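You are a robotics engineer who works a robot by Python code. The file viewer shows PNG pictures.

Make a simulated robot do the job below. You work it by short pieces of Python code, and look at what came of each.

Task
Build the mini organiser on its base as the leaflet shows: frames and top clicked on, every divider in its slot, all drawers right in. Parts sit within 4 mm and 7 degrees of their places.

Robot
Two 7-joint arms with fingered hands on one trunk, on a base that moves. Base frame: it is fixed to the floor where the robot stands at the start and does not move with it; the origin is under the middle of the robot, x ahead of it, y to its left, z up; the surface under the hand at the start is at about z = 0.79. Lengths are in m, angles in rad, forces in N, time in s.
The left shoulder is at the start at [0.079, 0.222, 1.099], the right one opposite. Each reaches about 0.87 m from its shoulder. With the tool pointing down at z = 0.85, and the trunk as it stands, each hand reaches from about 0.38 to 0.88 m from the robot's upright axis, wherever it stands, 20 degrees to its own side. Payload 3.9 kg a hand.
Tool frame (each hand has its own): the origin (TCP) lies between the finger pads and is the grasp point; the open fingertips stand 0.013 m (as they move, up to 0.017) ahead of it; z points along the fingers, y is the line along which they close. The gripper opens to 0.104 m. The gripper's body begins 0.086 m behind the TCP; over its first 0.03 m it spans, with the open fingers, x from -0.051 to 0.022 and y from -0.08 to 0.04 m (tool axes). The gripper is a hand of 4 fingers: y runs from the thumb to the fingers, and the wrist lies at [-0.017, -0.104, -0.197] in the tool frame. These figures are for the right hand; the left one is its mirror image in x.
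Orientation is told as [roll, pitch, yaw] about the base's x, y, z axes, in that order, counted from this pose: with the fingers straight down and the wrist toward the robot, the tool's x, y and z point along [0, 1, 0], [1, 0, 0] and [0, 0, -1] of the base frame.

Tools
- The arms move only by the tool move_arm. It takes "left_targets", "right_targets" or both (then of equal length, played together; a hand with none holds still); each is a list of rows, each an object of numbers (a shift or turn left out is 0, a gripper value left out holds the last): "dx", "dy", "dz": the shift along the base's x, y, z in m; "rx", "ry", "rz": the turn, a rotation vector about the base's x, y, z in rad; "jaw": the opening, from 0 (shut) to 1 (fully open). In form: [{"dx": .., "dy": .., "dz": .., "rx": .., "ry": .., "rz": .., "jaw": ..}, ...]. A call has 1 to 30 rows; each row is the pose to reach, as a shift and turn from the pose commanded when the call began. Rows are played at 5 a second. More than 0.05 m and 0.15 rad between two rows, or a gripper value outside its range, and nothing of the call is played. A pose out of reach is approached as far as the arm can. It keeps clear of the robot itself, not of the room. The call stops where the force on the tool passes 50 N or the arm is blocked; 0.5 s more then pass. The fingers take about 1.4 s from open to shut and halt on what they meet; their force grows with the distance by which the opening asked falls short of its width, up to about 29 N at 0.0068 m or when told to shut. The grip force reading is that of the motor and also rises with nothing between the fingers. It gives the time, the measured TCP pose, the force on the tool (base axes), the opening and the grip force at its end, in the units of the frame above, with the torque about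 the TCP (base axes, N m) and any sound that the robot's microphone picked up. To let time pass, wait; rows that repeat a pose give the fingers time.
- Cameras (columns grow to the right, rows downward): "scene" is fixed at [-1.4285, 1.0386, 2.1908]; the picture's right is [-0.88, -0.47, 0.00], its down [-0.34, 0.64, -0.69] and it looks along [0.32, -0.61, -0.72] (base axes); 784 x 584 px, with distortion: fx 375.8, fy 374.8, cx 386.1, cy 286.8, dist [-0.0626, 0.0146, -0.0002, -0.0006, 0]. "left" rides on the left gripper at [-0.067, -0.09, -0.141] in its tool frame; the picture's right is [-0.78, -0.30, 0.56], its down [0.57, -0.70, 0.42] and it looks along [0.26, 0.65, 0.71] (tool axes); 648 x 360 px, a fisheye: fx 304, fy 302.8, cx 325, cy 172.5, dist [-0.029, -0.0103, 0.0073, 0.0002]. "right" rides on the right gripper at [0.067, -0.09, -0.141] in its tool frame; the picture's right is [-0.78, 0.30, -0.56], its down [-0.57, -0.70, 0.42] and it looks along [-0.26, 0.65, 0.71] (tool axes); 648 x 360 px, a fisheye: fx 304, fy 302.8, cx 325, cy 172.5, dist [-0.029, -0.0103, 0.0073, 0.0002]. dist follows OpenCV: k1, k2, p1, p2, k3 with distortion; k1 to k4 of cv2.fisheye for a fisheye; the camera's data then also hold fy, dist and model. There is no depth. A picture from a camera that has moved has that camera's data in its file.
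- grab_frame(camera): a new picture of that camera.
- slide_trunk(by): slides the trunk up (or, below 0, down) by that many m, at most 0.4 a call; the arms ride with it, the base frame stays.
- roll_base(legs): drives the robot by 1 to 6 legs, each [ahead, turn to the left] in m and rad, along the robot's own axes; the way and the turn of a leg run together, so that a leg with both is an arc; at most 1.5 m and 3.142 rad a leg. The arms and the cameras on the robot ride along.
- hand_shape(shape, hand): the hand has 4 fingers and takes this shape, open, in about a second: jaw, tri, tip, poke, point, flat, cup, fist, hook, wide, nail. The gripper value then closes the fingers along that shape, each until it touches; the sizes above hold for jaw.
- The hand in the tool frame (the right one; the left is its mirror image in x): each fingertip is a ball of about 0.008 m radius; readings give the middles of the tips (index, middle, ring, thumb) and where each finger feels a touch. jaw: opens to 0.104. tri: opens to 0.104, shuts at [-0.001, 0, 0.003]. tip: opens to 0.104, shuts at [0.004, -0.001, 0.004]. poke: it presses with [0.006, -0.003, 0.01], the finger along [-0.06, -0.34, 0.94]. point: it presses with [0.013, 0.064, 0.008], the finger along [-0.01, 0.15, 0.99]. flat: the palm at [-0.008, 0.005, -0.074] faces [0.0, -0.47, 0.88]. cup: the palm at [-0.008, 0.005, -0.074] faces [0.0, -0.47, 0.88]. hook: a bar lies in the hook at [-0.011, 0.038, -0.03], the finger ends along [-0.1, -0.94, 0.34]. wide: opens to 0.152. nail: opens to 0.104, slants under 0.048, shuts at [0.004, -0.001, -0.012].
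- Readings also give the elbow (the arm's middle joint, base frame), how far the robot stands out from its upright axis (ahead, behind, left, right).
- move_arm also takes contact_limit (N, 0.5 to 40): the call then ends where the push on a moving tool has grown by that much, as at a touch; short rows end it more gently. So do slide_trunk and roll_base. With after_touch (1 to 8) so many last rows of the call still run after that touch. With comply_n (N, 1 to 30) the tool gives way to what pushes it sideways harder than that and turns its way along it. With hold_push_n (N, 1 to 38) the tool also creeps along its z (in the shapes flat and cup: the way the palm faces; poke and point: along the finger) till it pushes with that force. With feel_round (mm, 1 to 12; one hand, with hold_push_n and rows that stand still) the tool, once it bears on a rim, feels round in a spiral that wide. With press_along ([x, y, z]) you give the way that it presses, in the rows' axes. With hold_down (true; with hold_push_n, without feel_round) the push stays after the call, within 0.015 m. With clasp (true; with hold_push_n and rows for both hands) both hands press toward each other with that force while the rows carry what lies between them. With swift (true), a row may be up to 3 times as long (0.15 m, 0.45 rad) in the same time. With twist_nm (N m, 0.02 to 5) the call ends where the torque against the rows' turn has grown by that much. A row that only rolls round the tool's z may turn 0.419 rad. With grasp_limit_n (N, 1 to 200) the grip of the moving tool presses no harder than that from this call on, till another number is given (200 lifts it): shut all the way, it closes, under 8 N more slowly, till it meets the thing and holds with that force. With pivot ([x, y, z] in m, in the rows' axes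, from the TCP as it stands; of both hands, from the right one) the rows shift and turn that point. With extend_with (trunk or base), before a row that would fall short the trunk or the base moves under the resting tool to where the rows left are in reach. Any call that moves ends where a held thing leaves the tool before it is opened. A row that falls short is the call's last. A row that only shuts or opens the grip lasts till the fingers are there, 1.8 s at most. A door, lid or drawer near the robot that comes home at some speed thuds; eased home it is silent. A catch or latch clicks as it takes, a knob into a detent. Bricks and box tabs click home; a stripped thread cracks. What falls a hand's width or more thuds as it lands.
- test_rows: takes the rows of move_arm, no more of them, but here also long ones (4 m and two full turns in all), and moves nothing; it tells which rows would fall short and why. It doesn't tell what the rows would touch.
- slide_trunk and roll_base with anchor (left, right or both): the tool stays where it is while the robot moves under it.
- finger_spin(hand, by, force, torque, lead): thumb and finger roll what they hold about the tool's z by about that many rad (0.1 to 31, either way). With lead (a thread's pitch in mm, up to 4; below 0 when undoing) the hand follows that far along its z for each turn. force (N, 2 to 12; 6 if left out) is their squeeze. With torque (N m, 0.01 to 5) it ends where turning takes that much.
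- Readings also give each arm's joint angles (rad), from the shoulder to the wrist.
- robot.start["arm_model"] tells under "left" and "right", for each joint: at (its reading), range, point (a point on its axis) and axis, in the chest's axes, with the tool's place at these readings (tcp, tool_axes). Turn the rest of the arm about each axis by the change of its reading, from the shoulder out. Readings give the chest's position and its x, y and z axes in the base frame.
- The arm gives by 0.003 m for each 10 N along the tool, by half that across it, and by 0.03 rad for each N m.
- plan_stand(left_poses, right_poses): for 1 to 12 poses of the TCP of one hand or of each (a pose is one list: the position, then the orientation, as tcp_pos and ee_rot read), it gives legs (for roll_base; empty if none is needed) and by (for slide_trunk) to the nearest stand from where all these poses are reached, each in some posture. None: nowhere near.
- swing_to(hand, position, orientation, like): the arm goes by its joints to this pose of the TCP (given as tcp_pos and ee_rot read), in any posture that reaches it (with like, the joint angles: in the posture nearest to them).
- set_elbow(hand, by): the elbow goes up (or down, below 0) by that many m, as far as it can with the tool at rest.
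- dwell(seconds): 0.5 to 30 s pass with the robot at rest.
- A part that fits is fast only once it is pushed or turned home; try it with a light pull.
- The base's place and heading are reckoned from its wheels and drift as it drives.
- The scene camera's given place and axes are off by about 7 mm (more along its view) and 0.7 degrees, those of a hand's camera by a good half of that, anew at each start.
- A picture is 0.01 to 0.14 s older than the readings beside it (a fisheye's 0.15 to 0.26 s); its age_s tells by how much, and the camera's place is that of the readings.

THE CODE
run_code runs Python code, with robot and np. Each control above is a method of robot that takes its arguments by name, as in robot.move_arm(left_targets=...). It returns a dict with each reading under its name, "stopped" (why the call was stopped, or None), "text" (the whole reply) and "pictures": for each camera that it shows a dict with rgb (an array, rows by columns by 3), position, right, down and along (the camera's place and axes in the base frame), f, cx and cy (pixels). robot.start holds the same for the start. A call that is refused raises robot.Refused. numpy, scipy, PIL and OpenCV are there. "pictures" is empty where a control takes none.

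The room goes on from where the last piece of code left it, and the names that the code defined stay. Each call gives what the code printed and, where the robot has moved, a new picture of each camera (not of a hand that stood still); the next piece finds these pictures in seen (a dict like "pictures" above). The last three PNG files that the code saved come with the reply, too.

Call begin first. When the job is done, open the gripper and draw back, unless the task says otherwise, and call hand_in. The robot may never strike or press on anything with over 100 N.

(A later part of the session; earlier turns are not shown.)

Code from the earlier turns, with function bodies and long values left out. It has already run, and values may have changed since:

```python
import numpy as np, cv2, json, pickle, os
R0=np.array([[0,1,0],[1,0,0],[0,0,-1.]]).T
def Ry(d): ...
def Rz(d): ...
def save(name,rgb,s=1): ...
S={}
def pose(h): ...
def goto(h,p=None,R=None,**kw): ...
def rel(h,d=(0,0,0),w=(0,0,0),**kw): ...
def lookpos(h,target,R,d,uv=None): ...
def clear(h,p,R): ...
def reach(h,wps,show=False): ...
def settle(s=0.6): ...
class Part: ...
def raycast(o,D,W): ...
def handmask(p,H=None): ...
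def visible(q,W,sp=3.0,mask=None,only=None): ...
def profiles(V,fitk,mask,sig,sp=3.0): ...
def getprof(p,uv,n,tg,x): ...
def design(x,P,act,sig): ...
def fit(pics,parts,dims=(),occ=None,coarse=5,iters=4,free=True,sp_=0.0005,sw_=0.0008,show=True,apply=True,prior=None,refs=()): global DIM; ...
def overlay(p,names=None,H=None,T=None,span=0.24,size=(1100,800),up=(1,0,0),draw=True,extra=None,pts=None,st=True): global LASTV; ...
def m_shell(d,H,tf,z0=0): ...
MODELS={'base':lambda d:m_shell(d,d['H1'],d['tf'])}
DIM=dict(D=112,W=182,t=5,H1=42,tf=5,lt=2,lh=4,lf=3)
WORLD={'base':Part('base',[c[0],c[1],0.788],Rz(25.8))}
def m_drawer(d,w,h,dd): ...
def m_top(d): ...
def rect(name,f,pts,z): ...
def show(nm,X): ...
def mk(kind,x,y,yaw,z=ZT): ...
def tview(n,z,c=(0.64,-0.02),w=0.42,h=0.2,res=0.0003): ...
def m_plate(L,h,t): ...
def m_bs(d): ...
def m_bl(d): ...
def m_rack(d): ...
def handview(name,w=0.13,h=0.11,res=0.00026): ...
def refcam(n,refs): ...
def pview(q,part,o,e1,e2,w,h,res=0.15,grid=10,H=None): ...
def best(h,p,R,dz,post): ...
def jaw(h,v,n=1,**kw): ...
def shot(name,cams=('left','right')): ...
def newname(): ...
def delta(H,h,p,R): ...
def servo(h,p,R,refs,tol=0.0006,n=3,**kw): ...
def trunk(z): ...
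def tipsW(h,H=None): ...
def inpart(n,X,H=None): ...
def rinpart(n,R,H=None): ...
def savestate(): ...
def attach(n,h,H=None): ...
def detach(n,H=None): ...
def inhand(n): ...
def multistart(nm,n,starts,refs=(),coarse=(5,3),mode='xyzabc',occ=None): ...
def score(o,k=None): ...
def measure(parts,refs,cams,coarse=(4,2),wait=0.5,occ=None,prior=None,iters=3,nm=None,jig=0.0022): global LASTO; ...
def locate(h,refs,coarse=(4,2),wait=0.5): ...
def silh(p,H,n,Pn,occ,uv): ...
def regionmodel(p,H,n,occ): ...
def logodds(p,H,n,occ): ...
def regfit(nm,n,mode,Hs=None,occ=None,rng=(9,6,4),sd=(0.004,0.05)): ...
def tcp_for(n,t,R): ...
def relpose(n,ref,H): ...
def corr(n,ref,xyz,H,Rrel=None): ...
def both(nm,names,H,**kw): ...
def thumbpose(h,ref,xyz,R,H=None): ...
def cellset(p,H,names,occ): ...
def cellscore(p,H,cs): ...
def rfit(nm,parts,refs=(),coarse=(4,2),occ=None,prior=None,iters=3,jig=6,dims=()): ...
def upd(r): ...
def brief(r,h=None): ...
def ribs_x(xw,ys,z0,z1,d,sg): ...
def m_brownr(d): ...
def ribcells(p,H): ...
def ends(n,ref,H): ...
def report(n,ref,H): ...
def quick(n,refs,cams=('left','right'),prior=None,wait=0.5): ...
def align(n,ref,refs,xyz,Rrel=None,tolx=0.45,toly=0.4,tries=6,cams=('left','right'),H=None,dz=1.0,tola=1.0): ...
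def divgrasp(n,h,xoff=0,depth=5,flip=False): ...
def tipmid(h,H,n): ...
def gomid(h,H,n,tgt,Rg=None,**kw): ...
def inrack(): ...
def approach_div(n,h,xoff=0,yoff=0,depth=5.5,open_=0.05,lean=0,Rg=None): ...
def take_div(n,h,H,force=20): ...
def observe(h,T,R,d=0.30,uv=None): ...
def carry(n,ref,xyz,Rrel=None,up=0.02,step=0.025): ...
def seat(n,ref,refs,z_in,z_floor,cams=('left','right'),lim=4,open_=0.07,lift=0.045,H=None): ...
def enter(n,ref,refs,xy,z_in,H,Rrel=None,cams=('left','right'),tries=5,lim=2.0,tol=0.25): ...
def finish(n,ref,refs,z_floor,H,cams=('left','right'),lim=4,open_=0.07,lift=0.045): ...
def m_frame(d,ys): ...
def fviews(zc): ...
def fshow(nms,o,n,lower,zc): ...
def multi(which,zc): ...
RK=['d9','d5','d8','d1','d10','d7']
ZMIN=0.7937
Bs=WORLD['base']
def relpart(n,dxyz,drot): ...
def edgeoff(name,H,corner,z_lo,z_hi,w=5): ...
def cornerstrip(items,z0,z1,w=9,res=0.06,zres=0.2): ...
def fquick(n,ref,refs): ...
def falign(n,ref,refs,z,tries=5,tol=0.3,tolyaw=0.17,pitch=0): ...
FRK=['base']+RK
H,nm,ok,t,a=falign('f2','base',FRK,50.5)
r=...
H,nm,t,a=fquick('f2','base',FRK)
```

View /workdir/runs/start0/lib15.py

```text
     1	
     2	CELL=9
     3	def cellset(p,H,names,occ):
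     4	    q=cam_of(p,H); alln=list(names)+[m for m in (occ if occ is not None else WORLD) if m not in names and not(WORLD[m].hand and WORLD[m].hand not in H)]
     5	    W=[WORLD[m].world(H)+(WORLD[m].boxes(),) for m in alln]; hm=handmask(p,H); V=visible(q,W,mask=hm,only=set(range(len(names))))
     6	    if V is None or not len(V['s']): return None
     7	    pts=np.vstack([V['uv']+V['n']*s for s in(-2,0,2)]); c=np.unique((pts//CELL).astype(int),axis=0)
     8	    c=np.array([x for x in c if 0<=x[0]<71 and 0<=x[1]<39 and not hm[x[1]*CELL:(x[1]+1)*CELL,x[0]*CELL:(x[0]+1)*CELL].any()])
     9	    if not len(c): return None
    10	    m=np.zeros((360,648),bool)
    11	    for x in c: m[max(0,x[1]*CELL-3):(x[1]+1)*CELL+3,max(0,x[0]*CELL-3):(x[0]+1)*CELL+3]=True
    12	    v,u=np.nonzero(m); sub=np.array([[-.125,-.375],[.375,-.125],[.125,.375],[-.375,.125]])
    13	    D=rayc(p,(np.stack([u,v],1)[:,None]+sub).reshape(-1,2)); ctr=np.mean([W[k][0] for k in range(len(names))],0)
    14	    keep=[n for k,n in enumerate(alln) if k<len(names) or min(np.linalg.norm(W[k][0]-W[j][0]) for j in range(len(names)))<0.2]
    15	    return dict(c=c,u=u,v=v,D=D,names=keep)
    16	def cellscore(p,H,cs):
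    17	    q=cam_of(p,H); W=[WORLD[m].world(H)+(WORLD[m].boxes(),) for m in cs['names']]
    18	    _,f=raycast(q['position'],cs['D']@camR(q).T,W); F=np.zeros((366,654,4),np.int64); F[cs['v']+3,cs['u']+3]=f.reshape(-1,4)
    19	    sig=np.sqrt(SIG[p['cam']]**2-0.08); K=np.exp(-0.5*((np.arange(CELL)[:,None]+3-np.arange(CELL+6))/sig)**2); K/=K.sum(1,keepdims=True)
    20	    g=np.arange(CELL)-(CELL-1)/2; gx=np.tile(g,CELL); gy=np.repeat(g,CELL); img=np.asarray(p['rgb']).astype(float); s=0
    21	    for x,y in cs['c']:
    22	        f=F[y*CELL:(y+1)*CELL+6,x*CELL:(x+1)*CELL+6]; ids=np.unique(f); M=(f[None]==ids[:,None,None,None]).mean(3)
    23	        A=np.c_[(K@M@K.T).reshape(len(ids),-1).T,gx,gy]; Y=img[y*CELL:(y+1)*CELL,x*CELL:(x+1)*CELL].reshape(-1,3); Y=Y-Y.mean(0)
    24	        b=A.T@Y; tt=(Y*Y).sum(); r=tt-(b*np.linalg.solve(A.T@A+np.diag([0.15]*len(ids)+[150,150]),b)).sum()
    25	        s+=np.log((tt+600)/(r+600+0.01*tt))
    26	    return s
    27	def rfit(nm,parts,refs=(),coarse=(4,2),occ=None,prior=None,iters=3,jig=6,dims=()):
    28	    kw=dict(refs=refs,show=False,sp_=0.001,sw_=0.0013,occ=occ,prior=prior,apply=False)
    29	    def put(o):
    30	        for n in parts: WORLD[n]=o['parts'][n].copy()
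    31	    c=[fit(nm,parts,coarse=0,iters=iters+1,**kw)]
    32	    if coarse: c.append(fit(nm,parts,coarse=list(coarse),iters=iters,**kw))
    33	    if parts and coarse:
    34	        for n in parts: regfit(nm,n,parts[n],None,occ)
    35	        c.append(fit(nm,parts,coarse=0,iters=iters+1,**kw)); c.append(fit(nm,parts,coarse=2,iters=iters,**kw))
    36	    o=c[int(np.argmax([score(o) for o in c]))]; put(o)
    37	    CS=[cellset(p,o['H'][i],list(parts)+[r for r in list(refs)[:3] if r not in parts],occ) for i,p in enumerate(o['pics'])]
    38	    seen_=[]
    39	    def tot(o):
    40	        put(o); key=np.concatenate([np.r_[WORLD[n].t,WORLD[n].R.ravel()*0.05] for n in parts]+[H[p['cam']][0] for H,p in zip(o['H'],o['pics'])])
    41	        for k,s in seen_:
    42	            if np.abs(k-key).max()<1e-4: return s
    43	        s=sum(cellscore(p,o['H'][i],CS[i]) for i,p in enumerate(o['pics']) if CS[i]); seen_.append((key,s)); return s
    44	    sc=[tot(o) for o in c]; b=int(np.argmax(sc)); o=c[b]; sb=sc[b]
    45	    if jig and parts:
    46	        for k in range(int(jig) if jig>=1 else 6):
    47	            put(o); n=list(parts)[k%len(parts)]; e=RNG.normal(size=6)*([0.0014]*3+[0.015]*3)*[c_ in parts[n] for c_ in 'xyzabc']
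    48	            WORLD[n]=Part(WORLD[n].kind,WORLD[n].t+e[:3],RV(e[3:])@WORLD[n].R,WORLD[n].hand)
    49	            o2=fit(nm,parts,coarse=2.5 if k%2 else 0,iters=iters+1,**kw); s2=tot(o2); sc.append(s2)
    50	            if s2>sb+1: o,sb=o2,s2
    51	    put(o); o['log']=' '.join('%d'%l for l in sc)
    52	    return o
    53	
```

```python
import inspect
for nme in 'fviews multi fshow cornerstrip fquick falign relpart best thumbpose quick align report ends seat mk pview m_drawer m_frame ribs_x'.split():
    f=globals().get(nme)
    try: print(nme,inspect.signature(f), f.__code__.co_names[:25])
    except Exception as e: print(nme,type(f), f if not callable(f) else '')
print({k:round(v,2) for k,v in DIM.items()})
print(list(MODELS))
for n,p in WORLD.items(): print(n,p)
print(RK,ZMIN)
for k in ['f2r','f3r']:
    print(k); print(np.round(np.array(MODELS[k](DIM)),1))
```

```text
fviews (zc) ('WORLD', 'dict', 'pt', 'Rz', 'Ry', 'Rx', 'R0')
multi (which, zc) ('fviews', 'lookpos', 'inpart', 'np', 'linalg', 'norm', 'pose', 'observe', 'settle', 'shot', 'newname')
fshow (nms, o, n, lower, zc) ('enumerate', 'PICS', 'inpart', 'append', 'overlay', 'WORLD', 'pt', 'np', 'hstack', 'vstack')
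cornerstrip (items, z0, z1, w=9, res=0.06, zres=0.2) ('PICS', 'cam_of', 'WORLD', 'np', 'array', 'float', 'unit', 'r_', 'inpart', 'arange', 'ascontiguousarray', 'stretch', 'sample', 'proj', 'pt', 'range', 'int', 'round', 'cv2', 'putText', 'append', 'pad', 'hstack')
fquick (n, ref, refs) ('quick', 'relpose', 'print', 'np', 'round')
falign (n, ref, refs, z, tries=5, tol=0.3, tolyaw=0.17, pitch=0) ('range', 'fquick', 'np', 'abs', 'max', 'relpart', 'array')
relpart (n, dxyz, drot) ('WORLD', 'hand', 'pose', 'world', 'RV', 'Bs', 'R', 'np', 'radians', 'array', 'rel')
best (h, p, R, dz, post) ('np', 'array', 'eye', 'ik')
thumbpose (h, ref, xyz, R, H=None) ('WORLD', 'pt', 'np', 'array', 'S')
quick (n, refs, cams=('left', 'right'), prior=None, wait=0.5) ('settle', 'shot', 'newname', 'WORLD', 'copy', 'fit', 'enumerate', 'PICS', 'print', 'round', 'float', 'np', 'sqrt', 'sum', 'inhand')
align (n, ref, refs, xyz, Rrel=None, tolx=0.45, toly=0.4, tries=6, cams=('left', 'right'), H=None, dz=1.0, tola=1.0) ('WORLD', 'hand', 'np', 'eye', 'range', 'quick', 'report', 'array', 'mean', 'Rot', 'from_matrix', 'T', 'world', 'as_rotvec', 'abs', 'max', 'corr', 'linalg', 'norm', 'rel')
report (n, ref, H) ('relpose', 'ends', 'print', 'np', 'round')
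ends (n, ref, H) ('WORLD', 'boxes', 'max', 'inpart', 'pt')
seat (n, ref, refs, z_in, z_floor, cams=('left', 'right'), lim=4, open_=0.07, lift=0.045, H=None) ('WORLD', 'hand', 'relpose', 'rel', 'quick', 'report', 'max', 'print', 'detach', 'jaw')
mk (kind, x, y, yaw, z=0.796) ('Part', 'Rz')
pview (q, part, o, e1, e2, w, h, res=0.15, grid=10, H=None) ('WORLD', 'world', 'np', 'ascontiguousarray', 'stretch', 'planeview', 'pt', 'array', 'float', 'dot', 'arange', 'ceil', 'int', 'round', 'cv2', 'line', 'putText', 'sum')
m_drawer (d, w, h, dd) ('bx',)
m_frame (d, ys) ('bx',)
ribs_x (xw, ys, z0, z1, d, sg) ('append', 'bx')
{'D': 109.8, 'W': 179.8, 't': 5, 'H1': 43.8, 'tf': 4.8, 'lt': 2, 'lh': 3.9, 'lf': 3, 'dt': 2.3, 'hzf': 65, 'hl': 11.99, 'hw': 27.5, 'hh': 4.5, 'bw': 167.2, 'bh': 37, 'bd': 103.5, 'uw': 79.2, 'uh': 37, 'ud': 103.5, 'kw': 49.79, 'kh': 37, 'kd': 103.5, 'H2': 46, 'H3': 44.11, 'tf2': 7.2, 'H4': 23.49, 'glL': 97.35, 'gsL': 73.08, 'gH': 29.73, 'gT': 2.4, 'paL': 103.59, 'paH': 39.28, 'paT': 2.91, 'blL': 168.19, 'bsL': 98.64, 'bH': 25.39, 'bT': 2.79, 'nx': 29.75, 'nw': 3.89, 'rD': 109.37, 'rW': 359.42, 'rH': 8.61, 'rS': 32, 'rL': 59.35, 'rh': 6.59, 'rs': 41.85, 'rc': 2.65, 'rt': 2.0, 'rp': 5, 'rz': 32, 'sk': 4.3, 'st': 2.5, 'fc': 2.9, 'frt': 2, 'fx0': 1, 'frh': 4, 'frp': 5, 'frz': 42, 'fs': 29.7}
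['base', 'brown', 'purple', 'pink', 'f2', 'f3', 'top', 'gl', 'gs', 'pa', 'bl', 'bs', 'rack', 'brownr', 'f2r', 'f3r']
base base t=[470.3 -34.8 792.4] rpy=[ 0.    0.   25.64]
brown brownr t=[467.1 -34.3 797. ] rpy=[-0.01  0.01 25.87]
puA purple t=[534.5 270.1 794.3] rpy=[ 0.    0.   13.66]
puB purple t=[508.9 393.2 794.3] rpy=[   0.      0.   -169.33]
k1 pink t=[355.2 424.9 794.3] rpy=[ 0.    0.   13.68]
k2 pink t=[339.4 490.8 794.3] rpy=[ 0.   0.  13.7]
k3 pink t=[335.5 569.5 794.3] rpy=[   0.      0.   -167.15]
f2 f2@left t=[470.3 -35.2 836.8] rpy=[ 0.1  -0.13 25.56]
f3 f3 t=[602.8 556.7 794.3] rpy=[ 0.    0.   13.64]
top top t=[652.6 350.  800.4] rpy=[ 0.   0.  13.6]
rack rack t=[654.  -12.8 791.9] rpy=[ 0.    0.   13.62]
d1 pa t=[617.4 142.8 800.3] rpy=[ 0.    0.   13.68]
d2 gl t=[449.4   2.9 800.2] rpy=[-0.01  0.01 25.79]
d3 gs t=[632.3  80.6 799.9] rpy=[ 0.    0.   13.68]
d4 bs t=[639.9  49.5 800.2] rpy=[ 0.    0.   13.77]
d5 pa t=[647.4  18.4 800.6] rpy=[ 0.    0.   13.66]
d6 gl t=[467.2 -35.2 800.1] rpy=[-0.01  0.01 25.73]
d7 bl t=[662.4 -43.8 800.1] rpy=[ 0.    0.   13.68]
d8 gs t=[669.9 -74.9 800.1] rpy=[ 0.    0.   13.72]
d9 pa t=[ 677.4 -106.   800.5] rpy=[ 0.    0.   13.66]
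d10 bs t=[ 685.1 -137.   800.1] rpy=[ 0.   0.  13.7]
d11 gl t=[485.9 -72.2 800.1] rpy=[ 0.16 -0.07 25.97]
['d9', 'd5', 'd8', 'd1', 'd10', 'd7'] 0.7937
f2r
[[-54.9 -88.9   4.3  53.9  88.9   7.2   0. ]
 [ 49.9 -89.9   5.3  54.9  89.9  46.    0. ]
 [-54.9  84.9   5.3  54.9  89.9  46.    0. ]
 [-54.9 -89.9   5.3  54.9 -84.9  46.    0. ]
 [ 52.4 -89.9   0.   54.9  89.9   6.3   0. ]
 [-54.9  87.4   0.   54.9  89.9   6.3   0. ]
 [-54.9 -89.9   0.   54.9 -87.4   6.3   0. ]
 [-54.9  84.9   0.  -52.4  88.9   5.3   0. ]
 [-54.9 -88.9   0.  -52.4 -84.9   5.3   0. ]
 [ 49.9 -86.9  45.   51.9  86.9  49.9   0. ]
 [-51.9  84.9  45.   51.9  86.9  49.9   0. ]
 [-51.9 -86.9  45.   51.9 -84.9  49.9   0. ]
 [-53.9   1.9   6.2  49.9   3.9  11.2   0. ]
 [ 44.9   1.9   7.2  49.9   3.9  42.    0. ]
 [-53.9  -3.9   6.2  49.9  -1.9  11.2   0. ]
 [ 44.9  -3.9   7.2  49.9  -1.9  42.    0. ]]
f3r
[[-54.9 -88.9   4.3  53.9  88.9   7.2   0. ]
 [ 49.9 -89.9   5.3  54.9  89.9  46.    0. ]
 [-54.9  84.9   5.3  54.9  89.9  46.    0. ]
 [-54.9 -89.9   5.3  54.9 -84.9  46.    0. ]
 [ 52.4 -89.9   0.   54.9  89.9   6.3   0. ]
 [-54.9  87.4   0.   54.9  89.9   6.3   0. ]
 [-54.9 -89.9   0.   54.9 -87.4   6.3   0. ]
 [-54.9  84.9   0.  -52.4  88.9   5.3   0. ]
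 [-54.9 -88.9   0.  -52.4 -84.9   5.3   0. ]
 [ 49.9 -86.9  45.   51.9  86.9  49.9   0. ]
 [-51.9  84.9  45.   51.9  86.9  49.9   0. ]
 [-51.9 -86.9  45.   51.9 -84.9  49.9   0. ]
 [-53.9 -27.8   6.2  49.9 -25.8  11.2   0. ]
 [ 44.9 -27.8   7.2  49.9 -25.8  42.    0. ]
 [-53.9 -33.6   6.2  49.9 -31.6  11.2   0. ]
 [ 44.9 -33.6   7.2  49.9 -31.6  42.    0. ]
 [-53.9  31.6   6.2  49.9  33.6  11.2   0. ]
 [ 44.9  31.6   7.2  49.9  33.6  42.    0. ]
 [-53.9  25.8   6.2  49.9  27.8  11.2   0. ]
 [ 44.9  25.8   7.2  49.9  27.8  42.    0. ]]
at 466 s; pictures: none, as the robot has not moved
```

```python
r=rel('left',[0,0,-0.0015],hold=2,contact_limit=6)
r=settle(0.6); brief(r,'left')
detach('f2')
Bp=WORLD['base']; WORLD['f2']=Part('f2r',Bp.pt([0,0,43.4]),Bp.R)
r=jaw('left',0.17,3); brief(r,'left')
print(inpart('f2',tipsW('left')))
r=rel('left',[0,0,0.05],step=0.01,hold=1,contact_limit=3)
settle(0.6)
nm=shot(newname())
save('a.png',np.hstack([overlay(n,['f2','base','brown'],size=(780,640),span=0.28) for n in nm]))
```

```text
t=467.1 | l p=[525.5, -24.0, 868.8] rpy=[0.4, 5.7, 23.7] F=[0.62, -0.22, -2.32] gap=0.0 gf=29.1 | touch [[-7, 2, 4], [10, 1, 4], [30, 0, 1], [0, -5, 1]]
t=467.7 | l p=[525.5, -24.1, 868.8] rpy=[0.4, 5.7, 23.7] F=[-0.89, 0.06, -1.85] gap=0.0 gf=29.3 | touch [[-7, 1, 4], [11, 0, 4], [30, 1, 2], [0, -4, 2]]
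t=469.3 | l p=[526.4, -24.4, 868.4] rpy=[0.4, 5.7, 23.8] F=[0.0, 0.28, -0.84] gap=18.2 gf=0.1
[[ 69.7575 -23.9453  27.5621]
 [ 71.3382  -4.5902  28.2044]
 [ 72.7893  15.3517  31.3782]
 [ 36.5268 -14.3995  32.0902]]
t=471.8 | l p=[524.7, -24.5, 918.4] rpy=[0.4, 5.7, 23.8] F=[-0.6, -0.3, -0.7] gap=18.2 gf=0.1
at 472 s; pictures: scene, left, a.png
```

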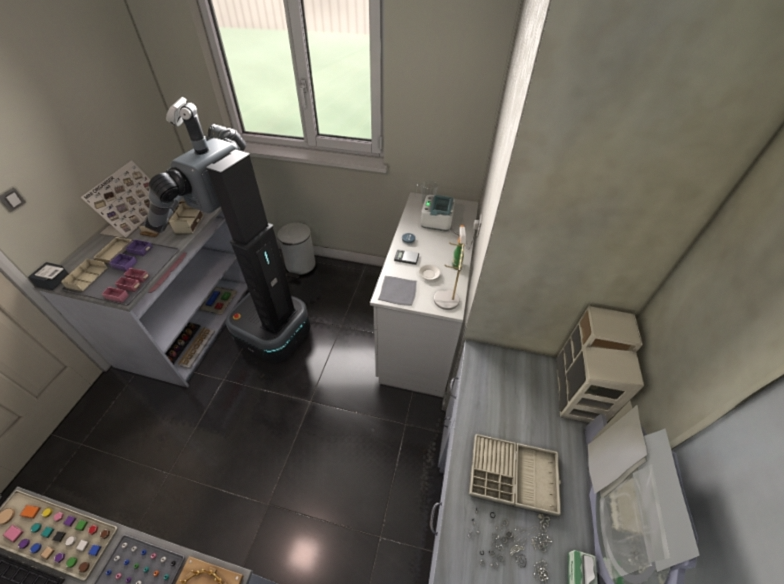

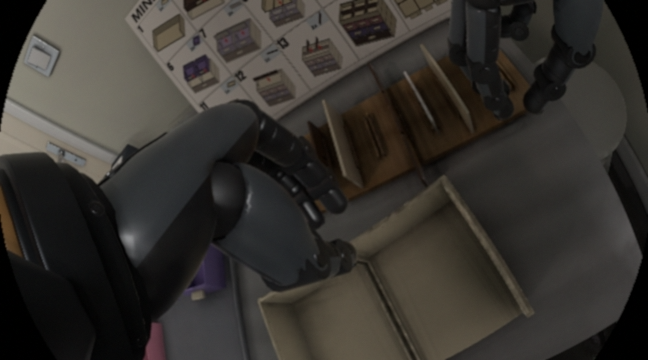

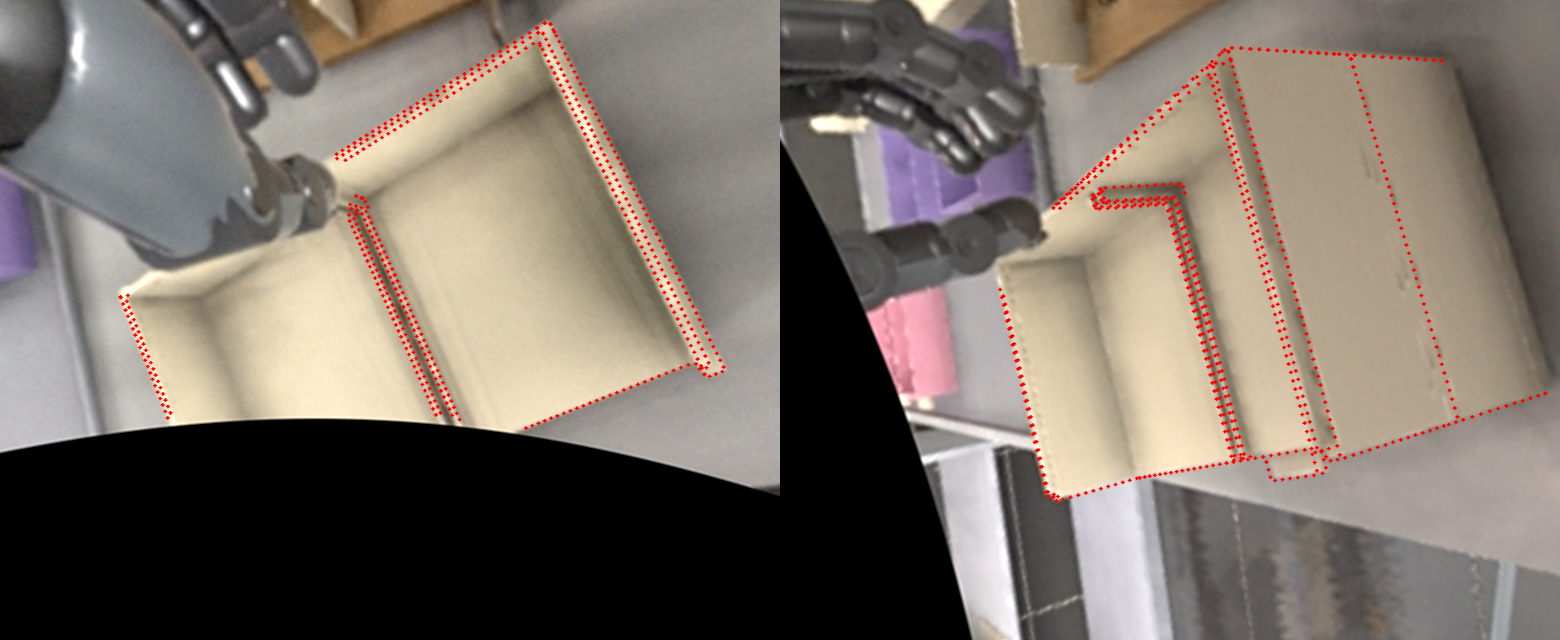

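```python
F2=WORLD['f2']
nms=[]
rel('left',[0,0,0.02],quiet=True,jaw=0.05)
for yaw,pit,T,d in [(25.6,-8,[15,0,15],0.27),(25.6,-22,[20,0,15],0.28),(-10,-12,[20,0,15],0.28)]:
    R=Rz(yaw)@Ry(pit)@R0; po=lookpos('left',F2.pt(T),R,d,(440,165)); print(inpart('f2',po), clear('left',po,R))
    if inpart('f2',po)[2]<75: print('low'); continue
    if not reach('left',[(po,R)]): continue
    goto('left',po,R,quiet=True,hold=1); settle(0.9); nms+=shot(newname(),('left',))
nms+=shot(newname(),('right',))
H,_=measure({'f2':'xyzabc','base':'xyzc'},RK,('left',),nm=nms,jig=0)
print(relpose('f2','base',H))
o=LASTO
save('a.png',np.hstack([overlay(n,['f2'],H=o['H'][i],size=(600,900),span=0.09,T=F2.pt([10,0,15]),up=F2.R[:,0],draw=False) for i,n in enumerate(nms[:3])]))
save('b.png',np.hstack([overlay(n,['f2'],H=o['H'][i],size=(600,900),span=0.09,T=F2.pt([10,0,15]),up=F2.R[:,0]) for i,n in enumerate(nms[:3])]))
```

```text
[-44.8905  82.432   98.8237] (np.float64(0.31096162727416254), np.float64(0.9130955987592734))
[-66.3261  83.0088  87.8856] (np.float64(0.3347632902843365), np.float64(0.8866696770729857))
[  9.4814 109.6067 101.7798] (np.float64(0.2632498091507002), np.float64(0.9114541785892936))
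measure ['x99_l', 'x100_l', 'x101_l', 'x102_r'] [(306, 0.13), (298, 0.14), (380, 0.16), (421, 0.16)] shift [[39.0, 47.9, 2.5]] 1347 1345 1345 1345
   f2 [470.2 -34.5 835.3] [-0.01 -0.22 25.7 ] moved [-0.1  0.3 -0.5] [ 0.1 -0.2  0.1] se [0.1 0.1 0.1 0.7 1.  0.7]
   base [470.5 -34.4 792.9] [ 0.    0.   25.56] moved [0.2 0.4 0.6] [ 0.   0.  -0.1] se [0.2 0.1 0.3 0.  0.  1.5]
(array([-0.2921, -0.013 , 42.3288]), array([-0.0082, -0.2171,  0.1347]))
at 480 s; pictures: scene, left, a.png, b.png
```

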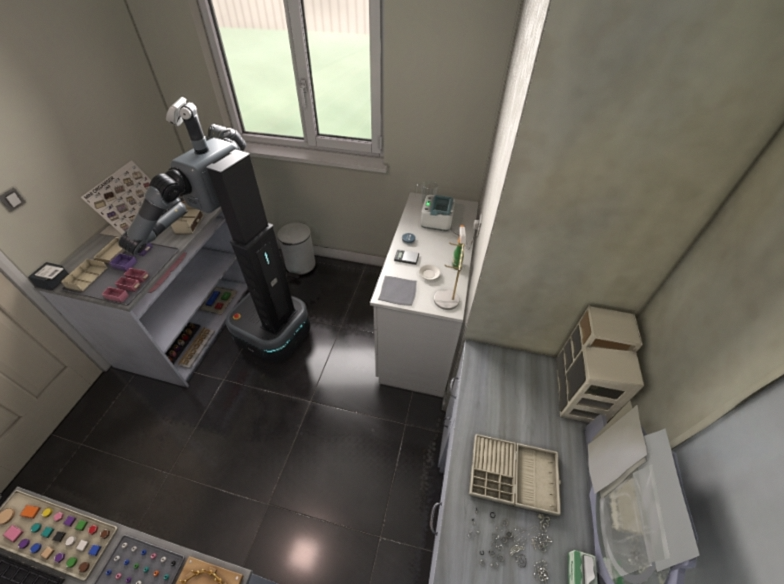

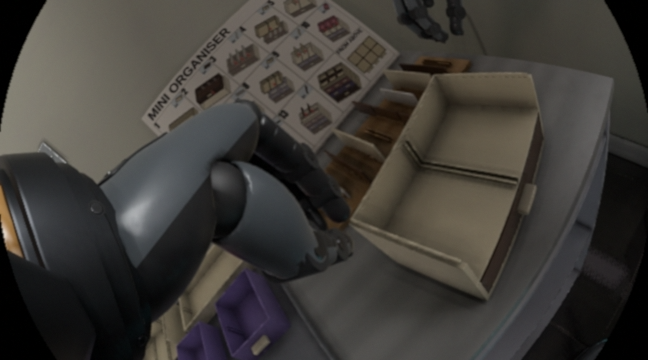

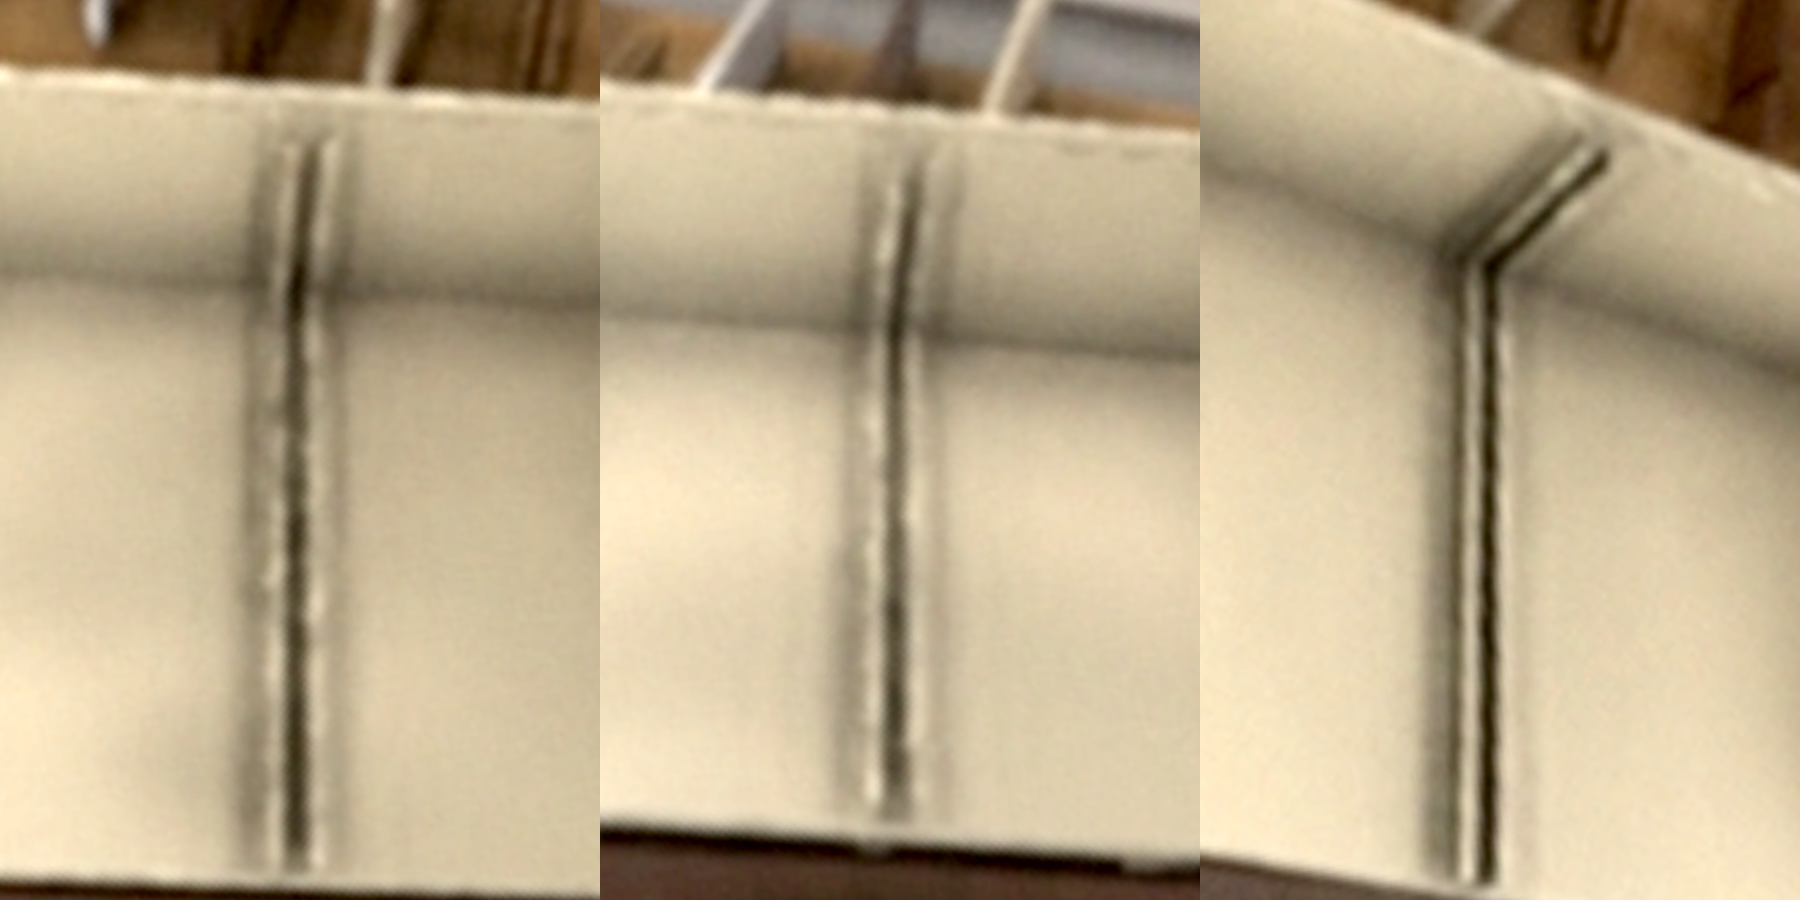

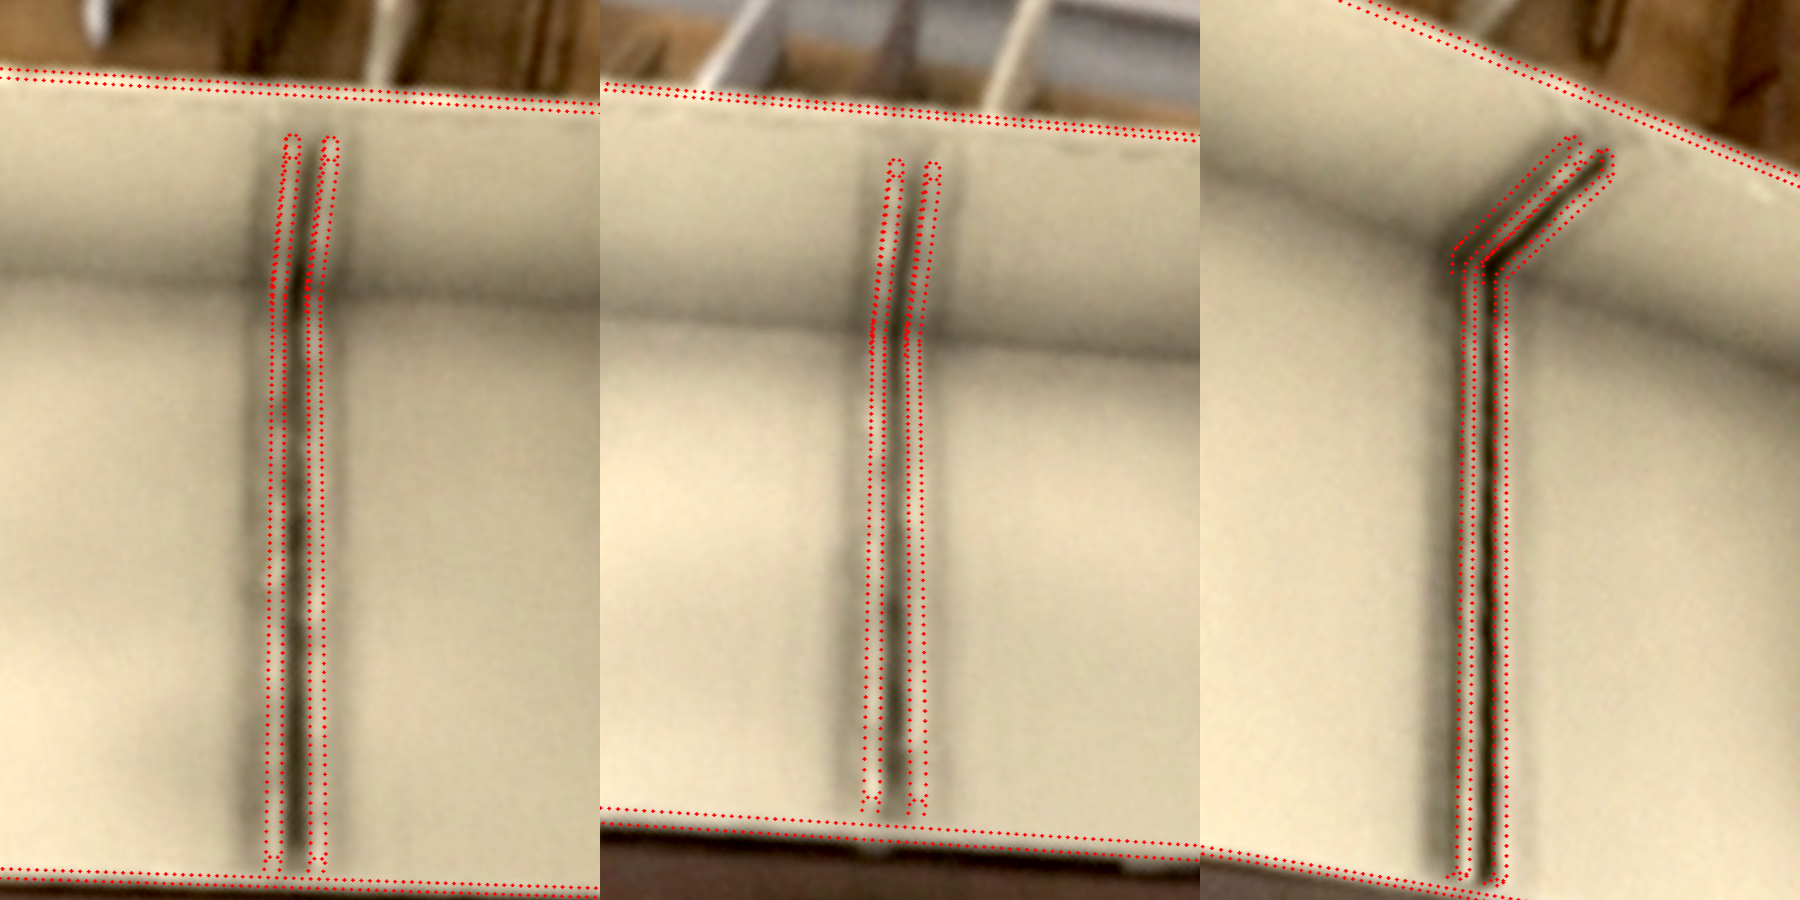

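```python
WORLD['base'].t[2]=0.7924
o=fit(nms,{'f2':'xyzc'},dims=('fc','frh','frz','frp','frt','tf2'),refs=['base']+RK,coarse=0,iters=5,sp_=0.001,sw_=0.0013,apply=False)
o=fit(nms,{'f2':'xyzc'},dims=('fc','frh','frz','frp'),refs=['base']+RK,coarse=0,iters=5,sp_=0.001,sw_=0.0013,apply=False)
save('b.png',np.hstack([overlay(n,['f2'],H=o['H'][i],size=(800,900),span=0.14,T=F2.pt([0,0,15]),up=F2.R[:,2],draw=d) for i,n,d in [(3,nms[3],False),(3,nms[3],True)]]))
```

```text
f2 f2r t=[470.1 -34.5 835.2] rpy=[-0.01 -0.22 25.68] d [-0.1  0.  -0.1  0.   0.  -0.3] se [0.1 0.1 0.1 0.  0.  0.6]
{'fc': '2.59+-0.05', 'frh': '5.44+-0.42', 'frz': '42.00+-5.00', 'frp': '5.77+-0.61', 'frt': '1.84+-0.20', 'tf2': '6.95+-0.42'}
pics [(303, 0.13), (281, 0.14), (377, 0.13), (422, 0.14)] hand shift [1.3, 2.1, 0.5, 1.6]
f2 f2r t=[470.1 -34.5 835.2] rpy=[-0.01 -0.22 25.68] d [-0.1  0.  -0.1  0.   0.  -0.3] se [0.1 0.1 0.1 0.  0.  0.5]
{'fc': '2.62+-0.03', 'frh': '5.21+-0.06', 'frz': '42.00+-5.00', 'frp': '5.77+-0.60'}
pics [(303, 0.13), (281, 0.14), (376, 0.13), (421, 0.14)] hand shift [1.3, 2.1, 0.5, 1.6]
at 480 s; pictures: b.png
```

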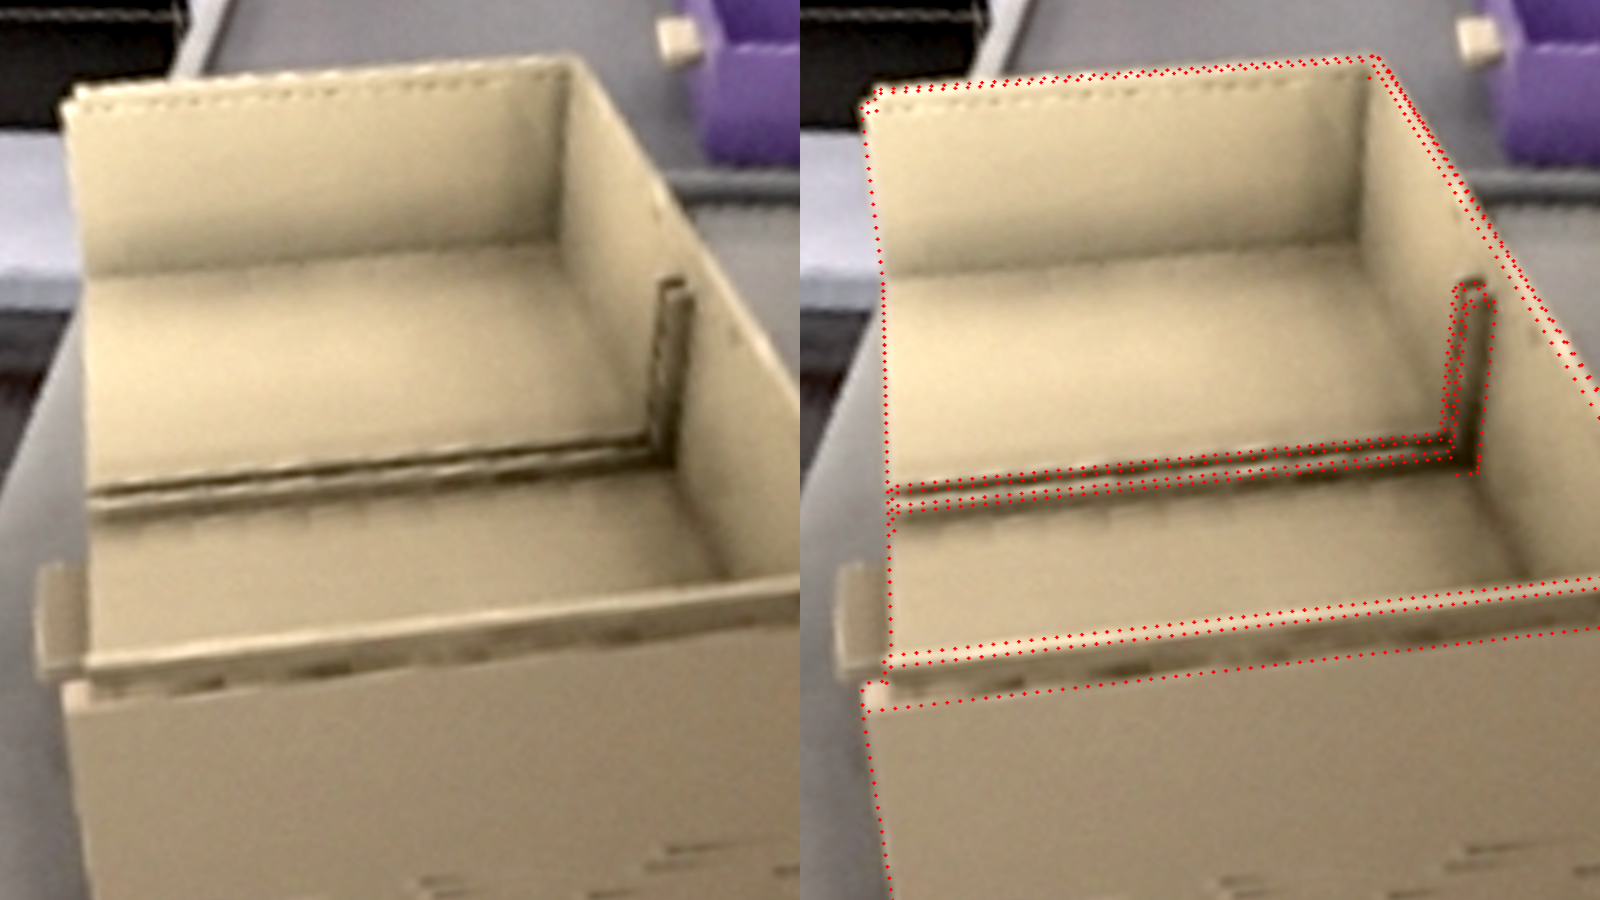

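```python
DIM.update(fc=2.65,frh=5.1,frp=5.2,frz=42.5)
WORLD['f2']=Part('f2r',[0.4702,-0.0345,0.8353],Rz(25.67)); WORLD['base']=Part('base',[0.4702,-0.0345,0.7924],Rz(25.64)); savestate()
rel('left',[0,0.02,0.08],quiet=True); rel('right',[0,0,0.13],quiet=True); trunk(0.12)
r=upd(robot.hand_shape(shape='tri',hand='left')); r=jaw('left',0.05,2,grasp_limit_n=20); brief(r)
print(S['left_joint angles'],S['right_joint angles'])
H,nm,refs=approach_div('d1','left',0,0,5.5)
print(S['left_joint angles'])
save('a.png',overlay(nm,refs,H=H,span=0.2,size=(900,700)))
```

```text
trunk [-0.0006, 0.0007, 1.2164] None
t=487.0 | l p=[432.9, 87.4, 935.8] rpy=[0.0, -12.1, -10.2] F=[-0.06, 0.04, -0.01] gap=4.4 gf=0.0 | r p=[592.4, -156.7, 945.3] rpy=[14.2, -12.0, 77.9] F=[0.04, -0.01, -0.06] gap=6.9 gf=0.0
[0.326, 1.007, -1.038, 2.508, -0.061, -1.344, 1.26] [1.545, 1.005, -2.166, 1.208, 0.089, 1.037, 1.415]
locate x103_l 273 rms 0.14 shift [ 1.1  1.2 -0.1] [-0.05 -0.06 -0.01] 95 95
locate x104_l 266 rms 0.15 shift [ 0.7 -0.9 -1. ] [0.01 0.01 0.08] 91 91
  mid [ 0.3933 -0.4906 49.8539] gap 0.0044
t=494.9 | l p=[615.9, 141.7, 838.8] rpy=[0.1, 0.1, -76.6] F=[-0.3, -0.4, -0.9] gap=4.4 gf=0.0
locate x105_l 293 rms 0.16 shift [0.8 0.5 0.1] [0.   0.03 0.09] 84 84
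  mid [-0.3936 -0.2725 35.1062]
[0.915, 0.873, -1.051, 1.429, 1.723, -0.925, -0.841]
at 495 s; pictures: scene, right, left, a.png
```

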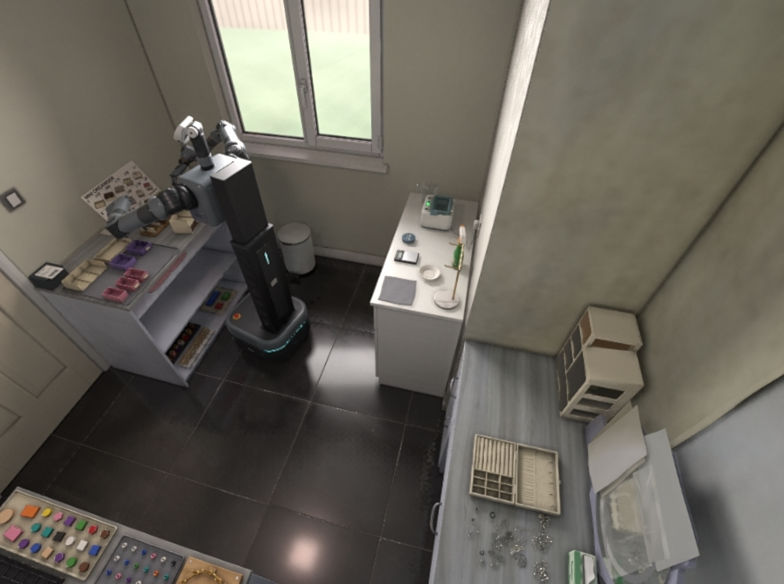

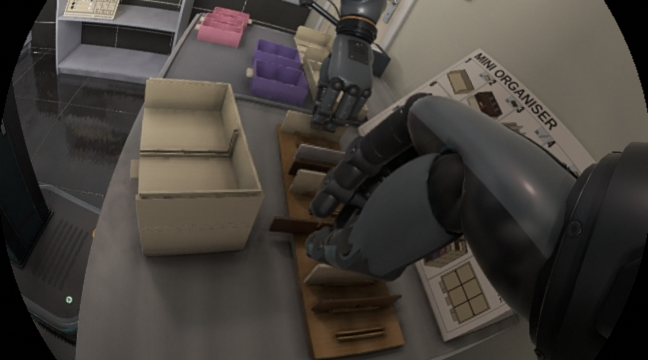

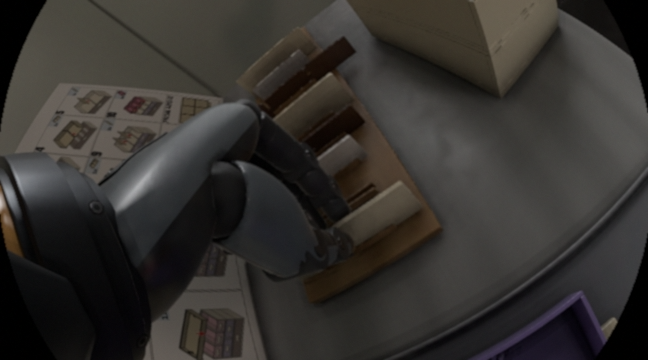

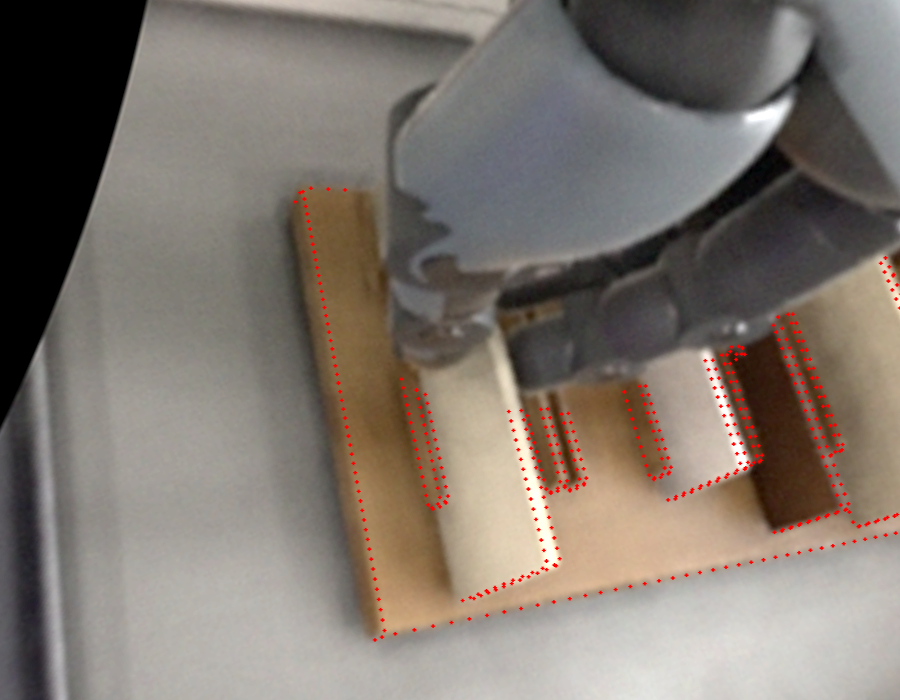

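```python
d0=pose('left')[0].copy(); rel('left',[0,0,-0.0016],hold=1,contact_limit=2.5,quiet=True); settle(0.4)
H,_=locate('left',refs,coarse=(2,)); print(tipmid('left',H,'d1'))
ok=take_div('d1','left',H)
if ok:
    carry('d1','f2',[-4,0,58])
    observe('right',WORLD['f2'].pt([0,0,45]),Rz(100)@Ry(-8)@R0,d=0.31); settle(0.6)
    RF=['f2','base','brown']
    H,nm=measure({'d1':'xyzabc'},RF,('left','right')); report('d1','f2',H); print(inhand('d1'))
    save('a.png',both(nm,['d1','f2'],H,span=0.22))
```

```text
Traceback (most recent call last):
  File "code96", line 1, in <module>
    d0=pose('left')[0].copy(); rel('left',[0,0,-0.0016],hold=1,contact_limit=2.5,quiet=True); settle(0.4)
                                                                                              ~~~~~~^^^^^
Refused: 0.4 is not a number from 0.5 to 30
at 496 s; pictures: scene
```

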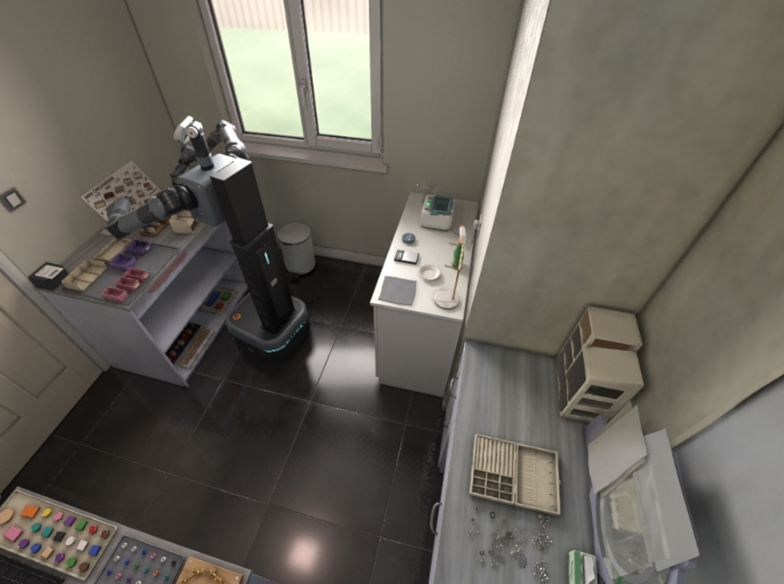

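```python
H,_=locate('left',refs,coarse=(2,)); print(tipmid('left',H,'d1'))
ok=take_div('d1','left',H)
if ok:
    carry('d1','f2',[-4,0,58])
    observe('right',WORLD['f2'].pt([0,0,45]),Rz(100)@Ry(-8)@R0,d=0.31); settle(0.6)
    RF=['f2','base','brown']
    H,nm=measure({'d1':'xyzabc'},RF,('left','right')); report('d1','f2',H); print(inhand('d1'))
    save('a.png',both(nm,['d1','f2'],H,span=0.22))
```

```text
locate x106_l 291 rms 0.17 shift [ 1.1 -0.3 -0.2] [-0.07  0.01  0.1 ] 88 88
[-0.3921  0.576  32.6388]
t=498.0 | l p=[615.5, 143.2, 836.7] rpy=[0.2, -0.1, -76.7] F=[0.28, -0.12, 0.3] gap=0.8 gf=10.2 | touch [[-8, 2, 3], [12, 2, 4], None, [0, -1, 2]]
t=499.1 | l p=[616.4, 141.1, 850.4] rpy=[0.2, 0.1, -76.6] F=[0.2, -0.2, -0.6] gap=0.6 gf=9.7 | touch [[-8, 3, 3], [11, 0, 4], None, [-1, -1, 3]]
t=500.8 | l p=[616.5, 140.9, 895.3] rpy=[0.2, 0.1, -76.6] F=[-0.01, 0.28, -0.04] gap=0.5 gf=20.2 | touch [[-8, 3, 3], [11, 1, 3], None, [0, -1, 3]]
t=504.0 | l p=[463.9, -34.9, 931.4] rpy=[0.1, 0.1, -64.6] F=[0.1, 0.1, 0.0] gap=0.0 gf=20.2 | touch [[-8, 4, 3], [11, 1, 3], None, [0, -1, 4]]
measure ['x107_l', 'x107_r'] [(221, 0.08), (306, 0.12)] shift [[0.6, 0.1, -2.3], [-0.2, -0.2, -1.7]] 408 421 408 446 416 449 426 464 405 464
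   d1 [465.3 -32.9 895. ] [ 3.75 -0.82 30.54] moved [ 0.3 -2.3 -1.4] [ 3.7  0.8 -5. ] se [0.2 0.2 0.2 4.3 4.9 3.4]
   rel [-3.74  3.62 59.72] [ 3.75 -0.82  4.87] ends [-55.34  -0.78  58.98] [47.86  8.01 60.46]
t=[ 0.9 -2.  34.8] R=[-176.3    0.8   -5.2]
at 507 s; pictures: scene, right, left, a.png
```

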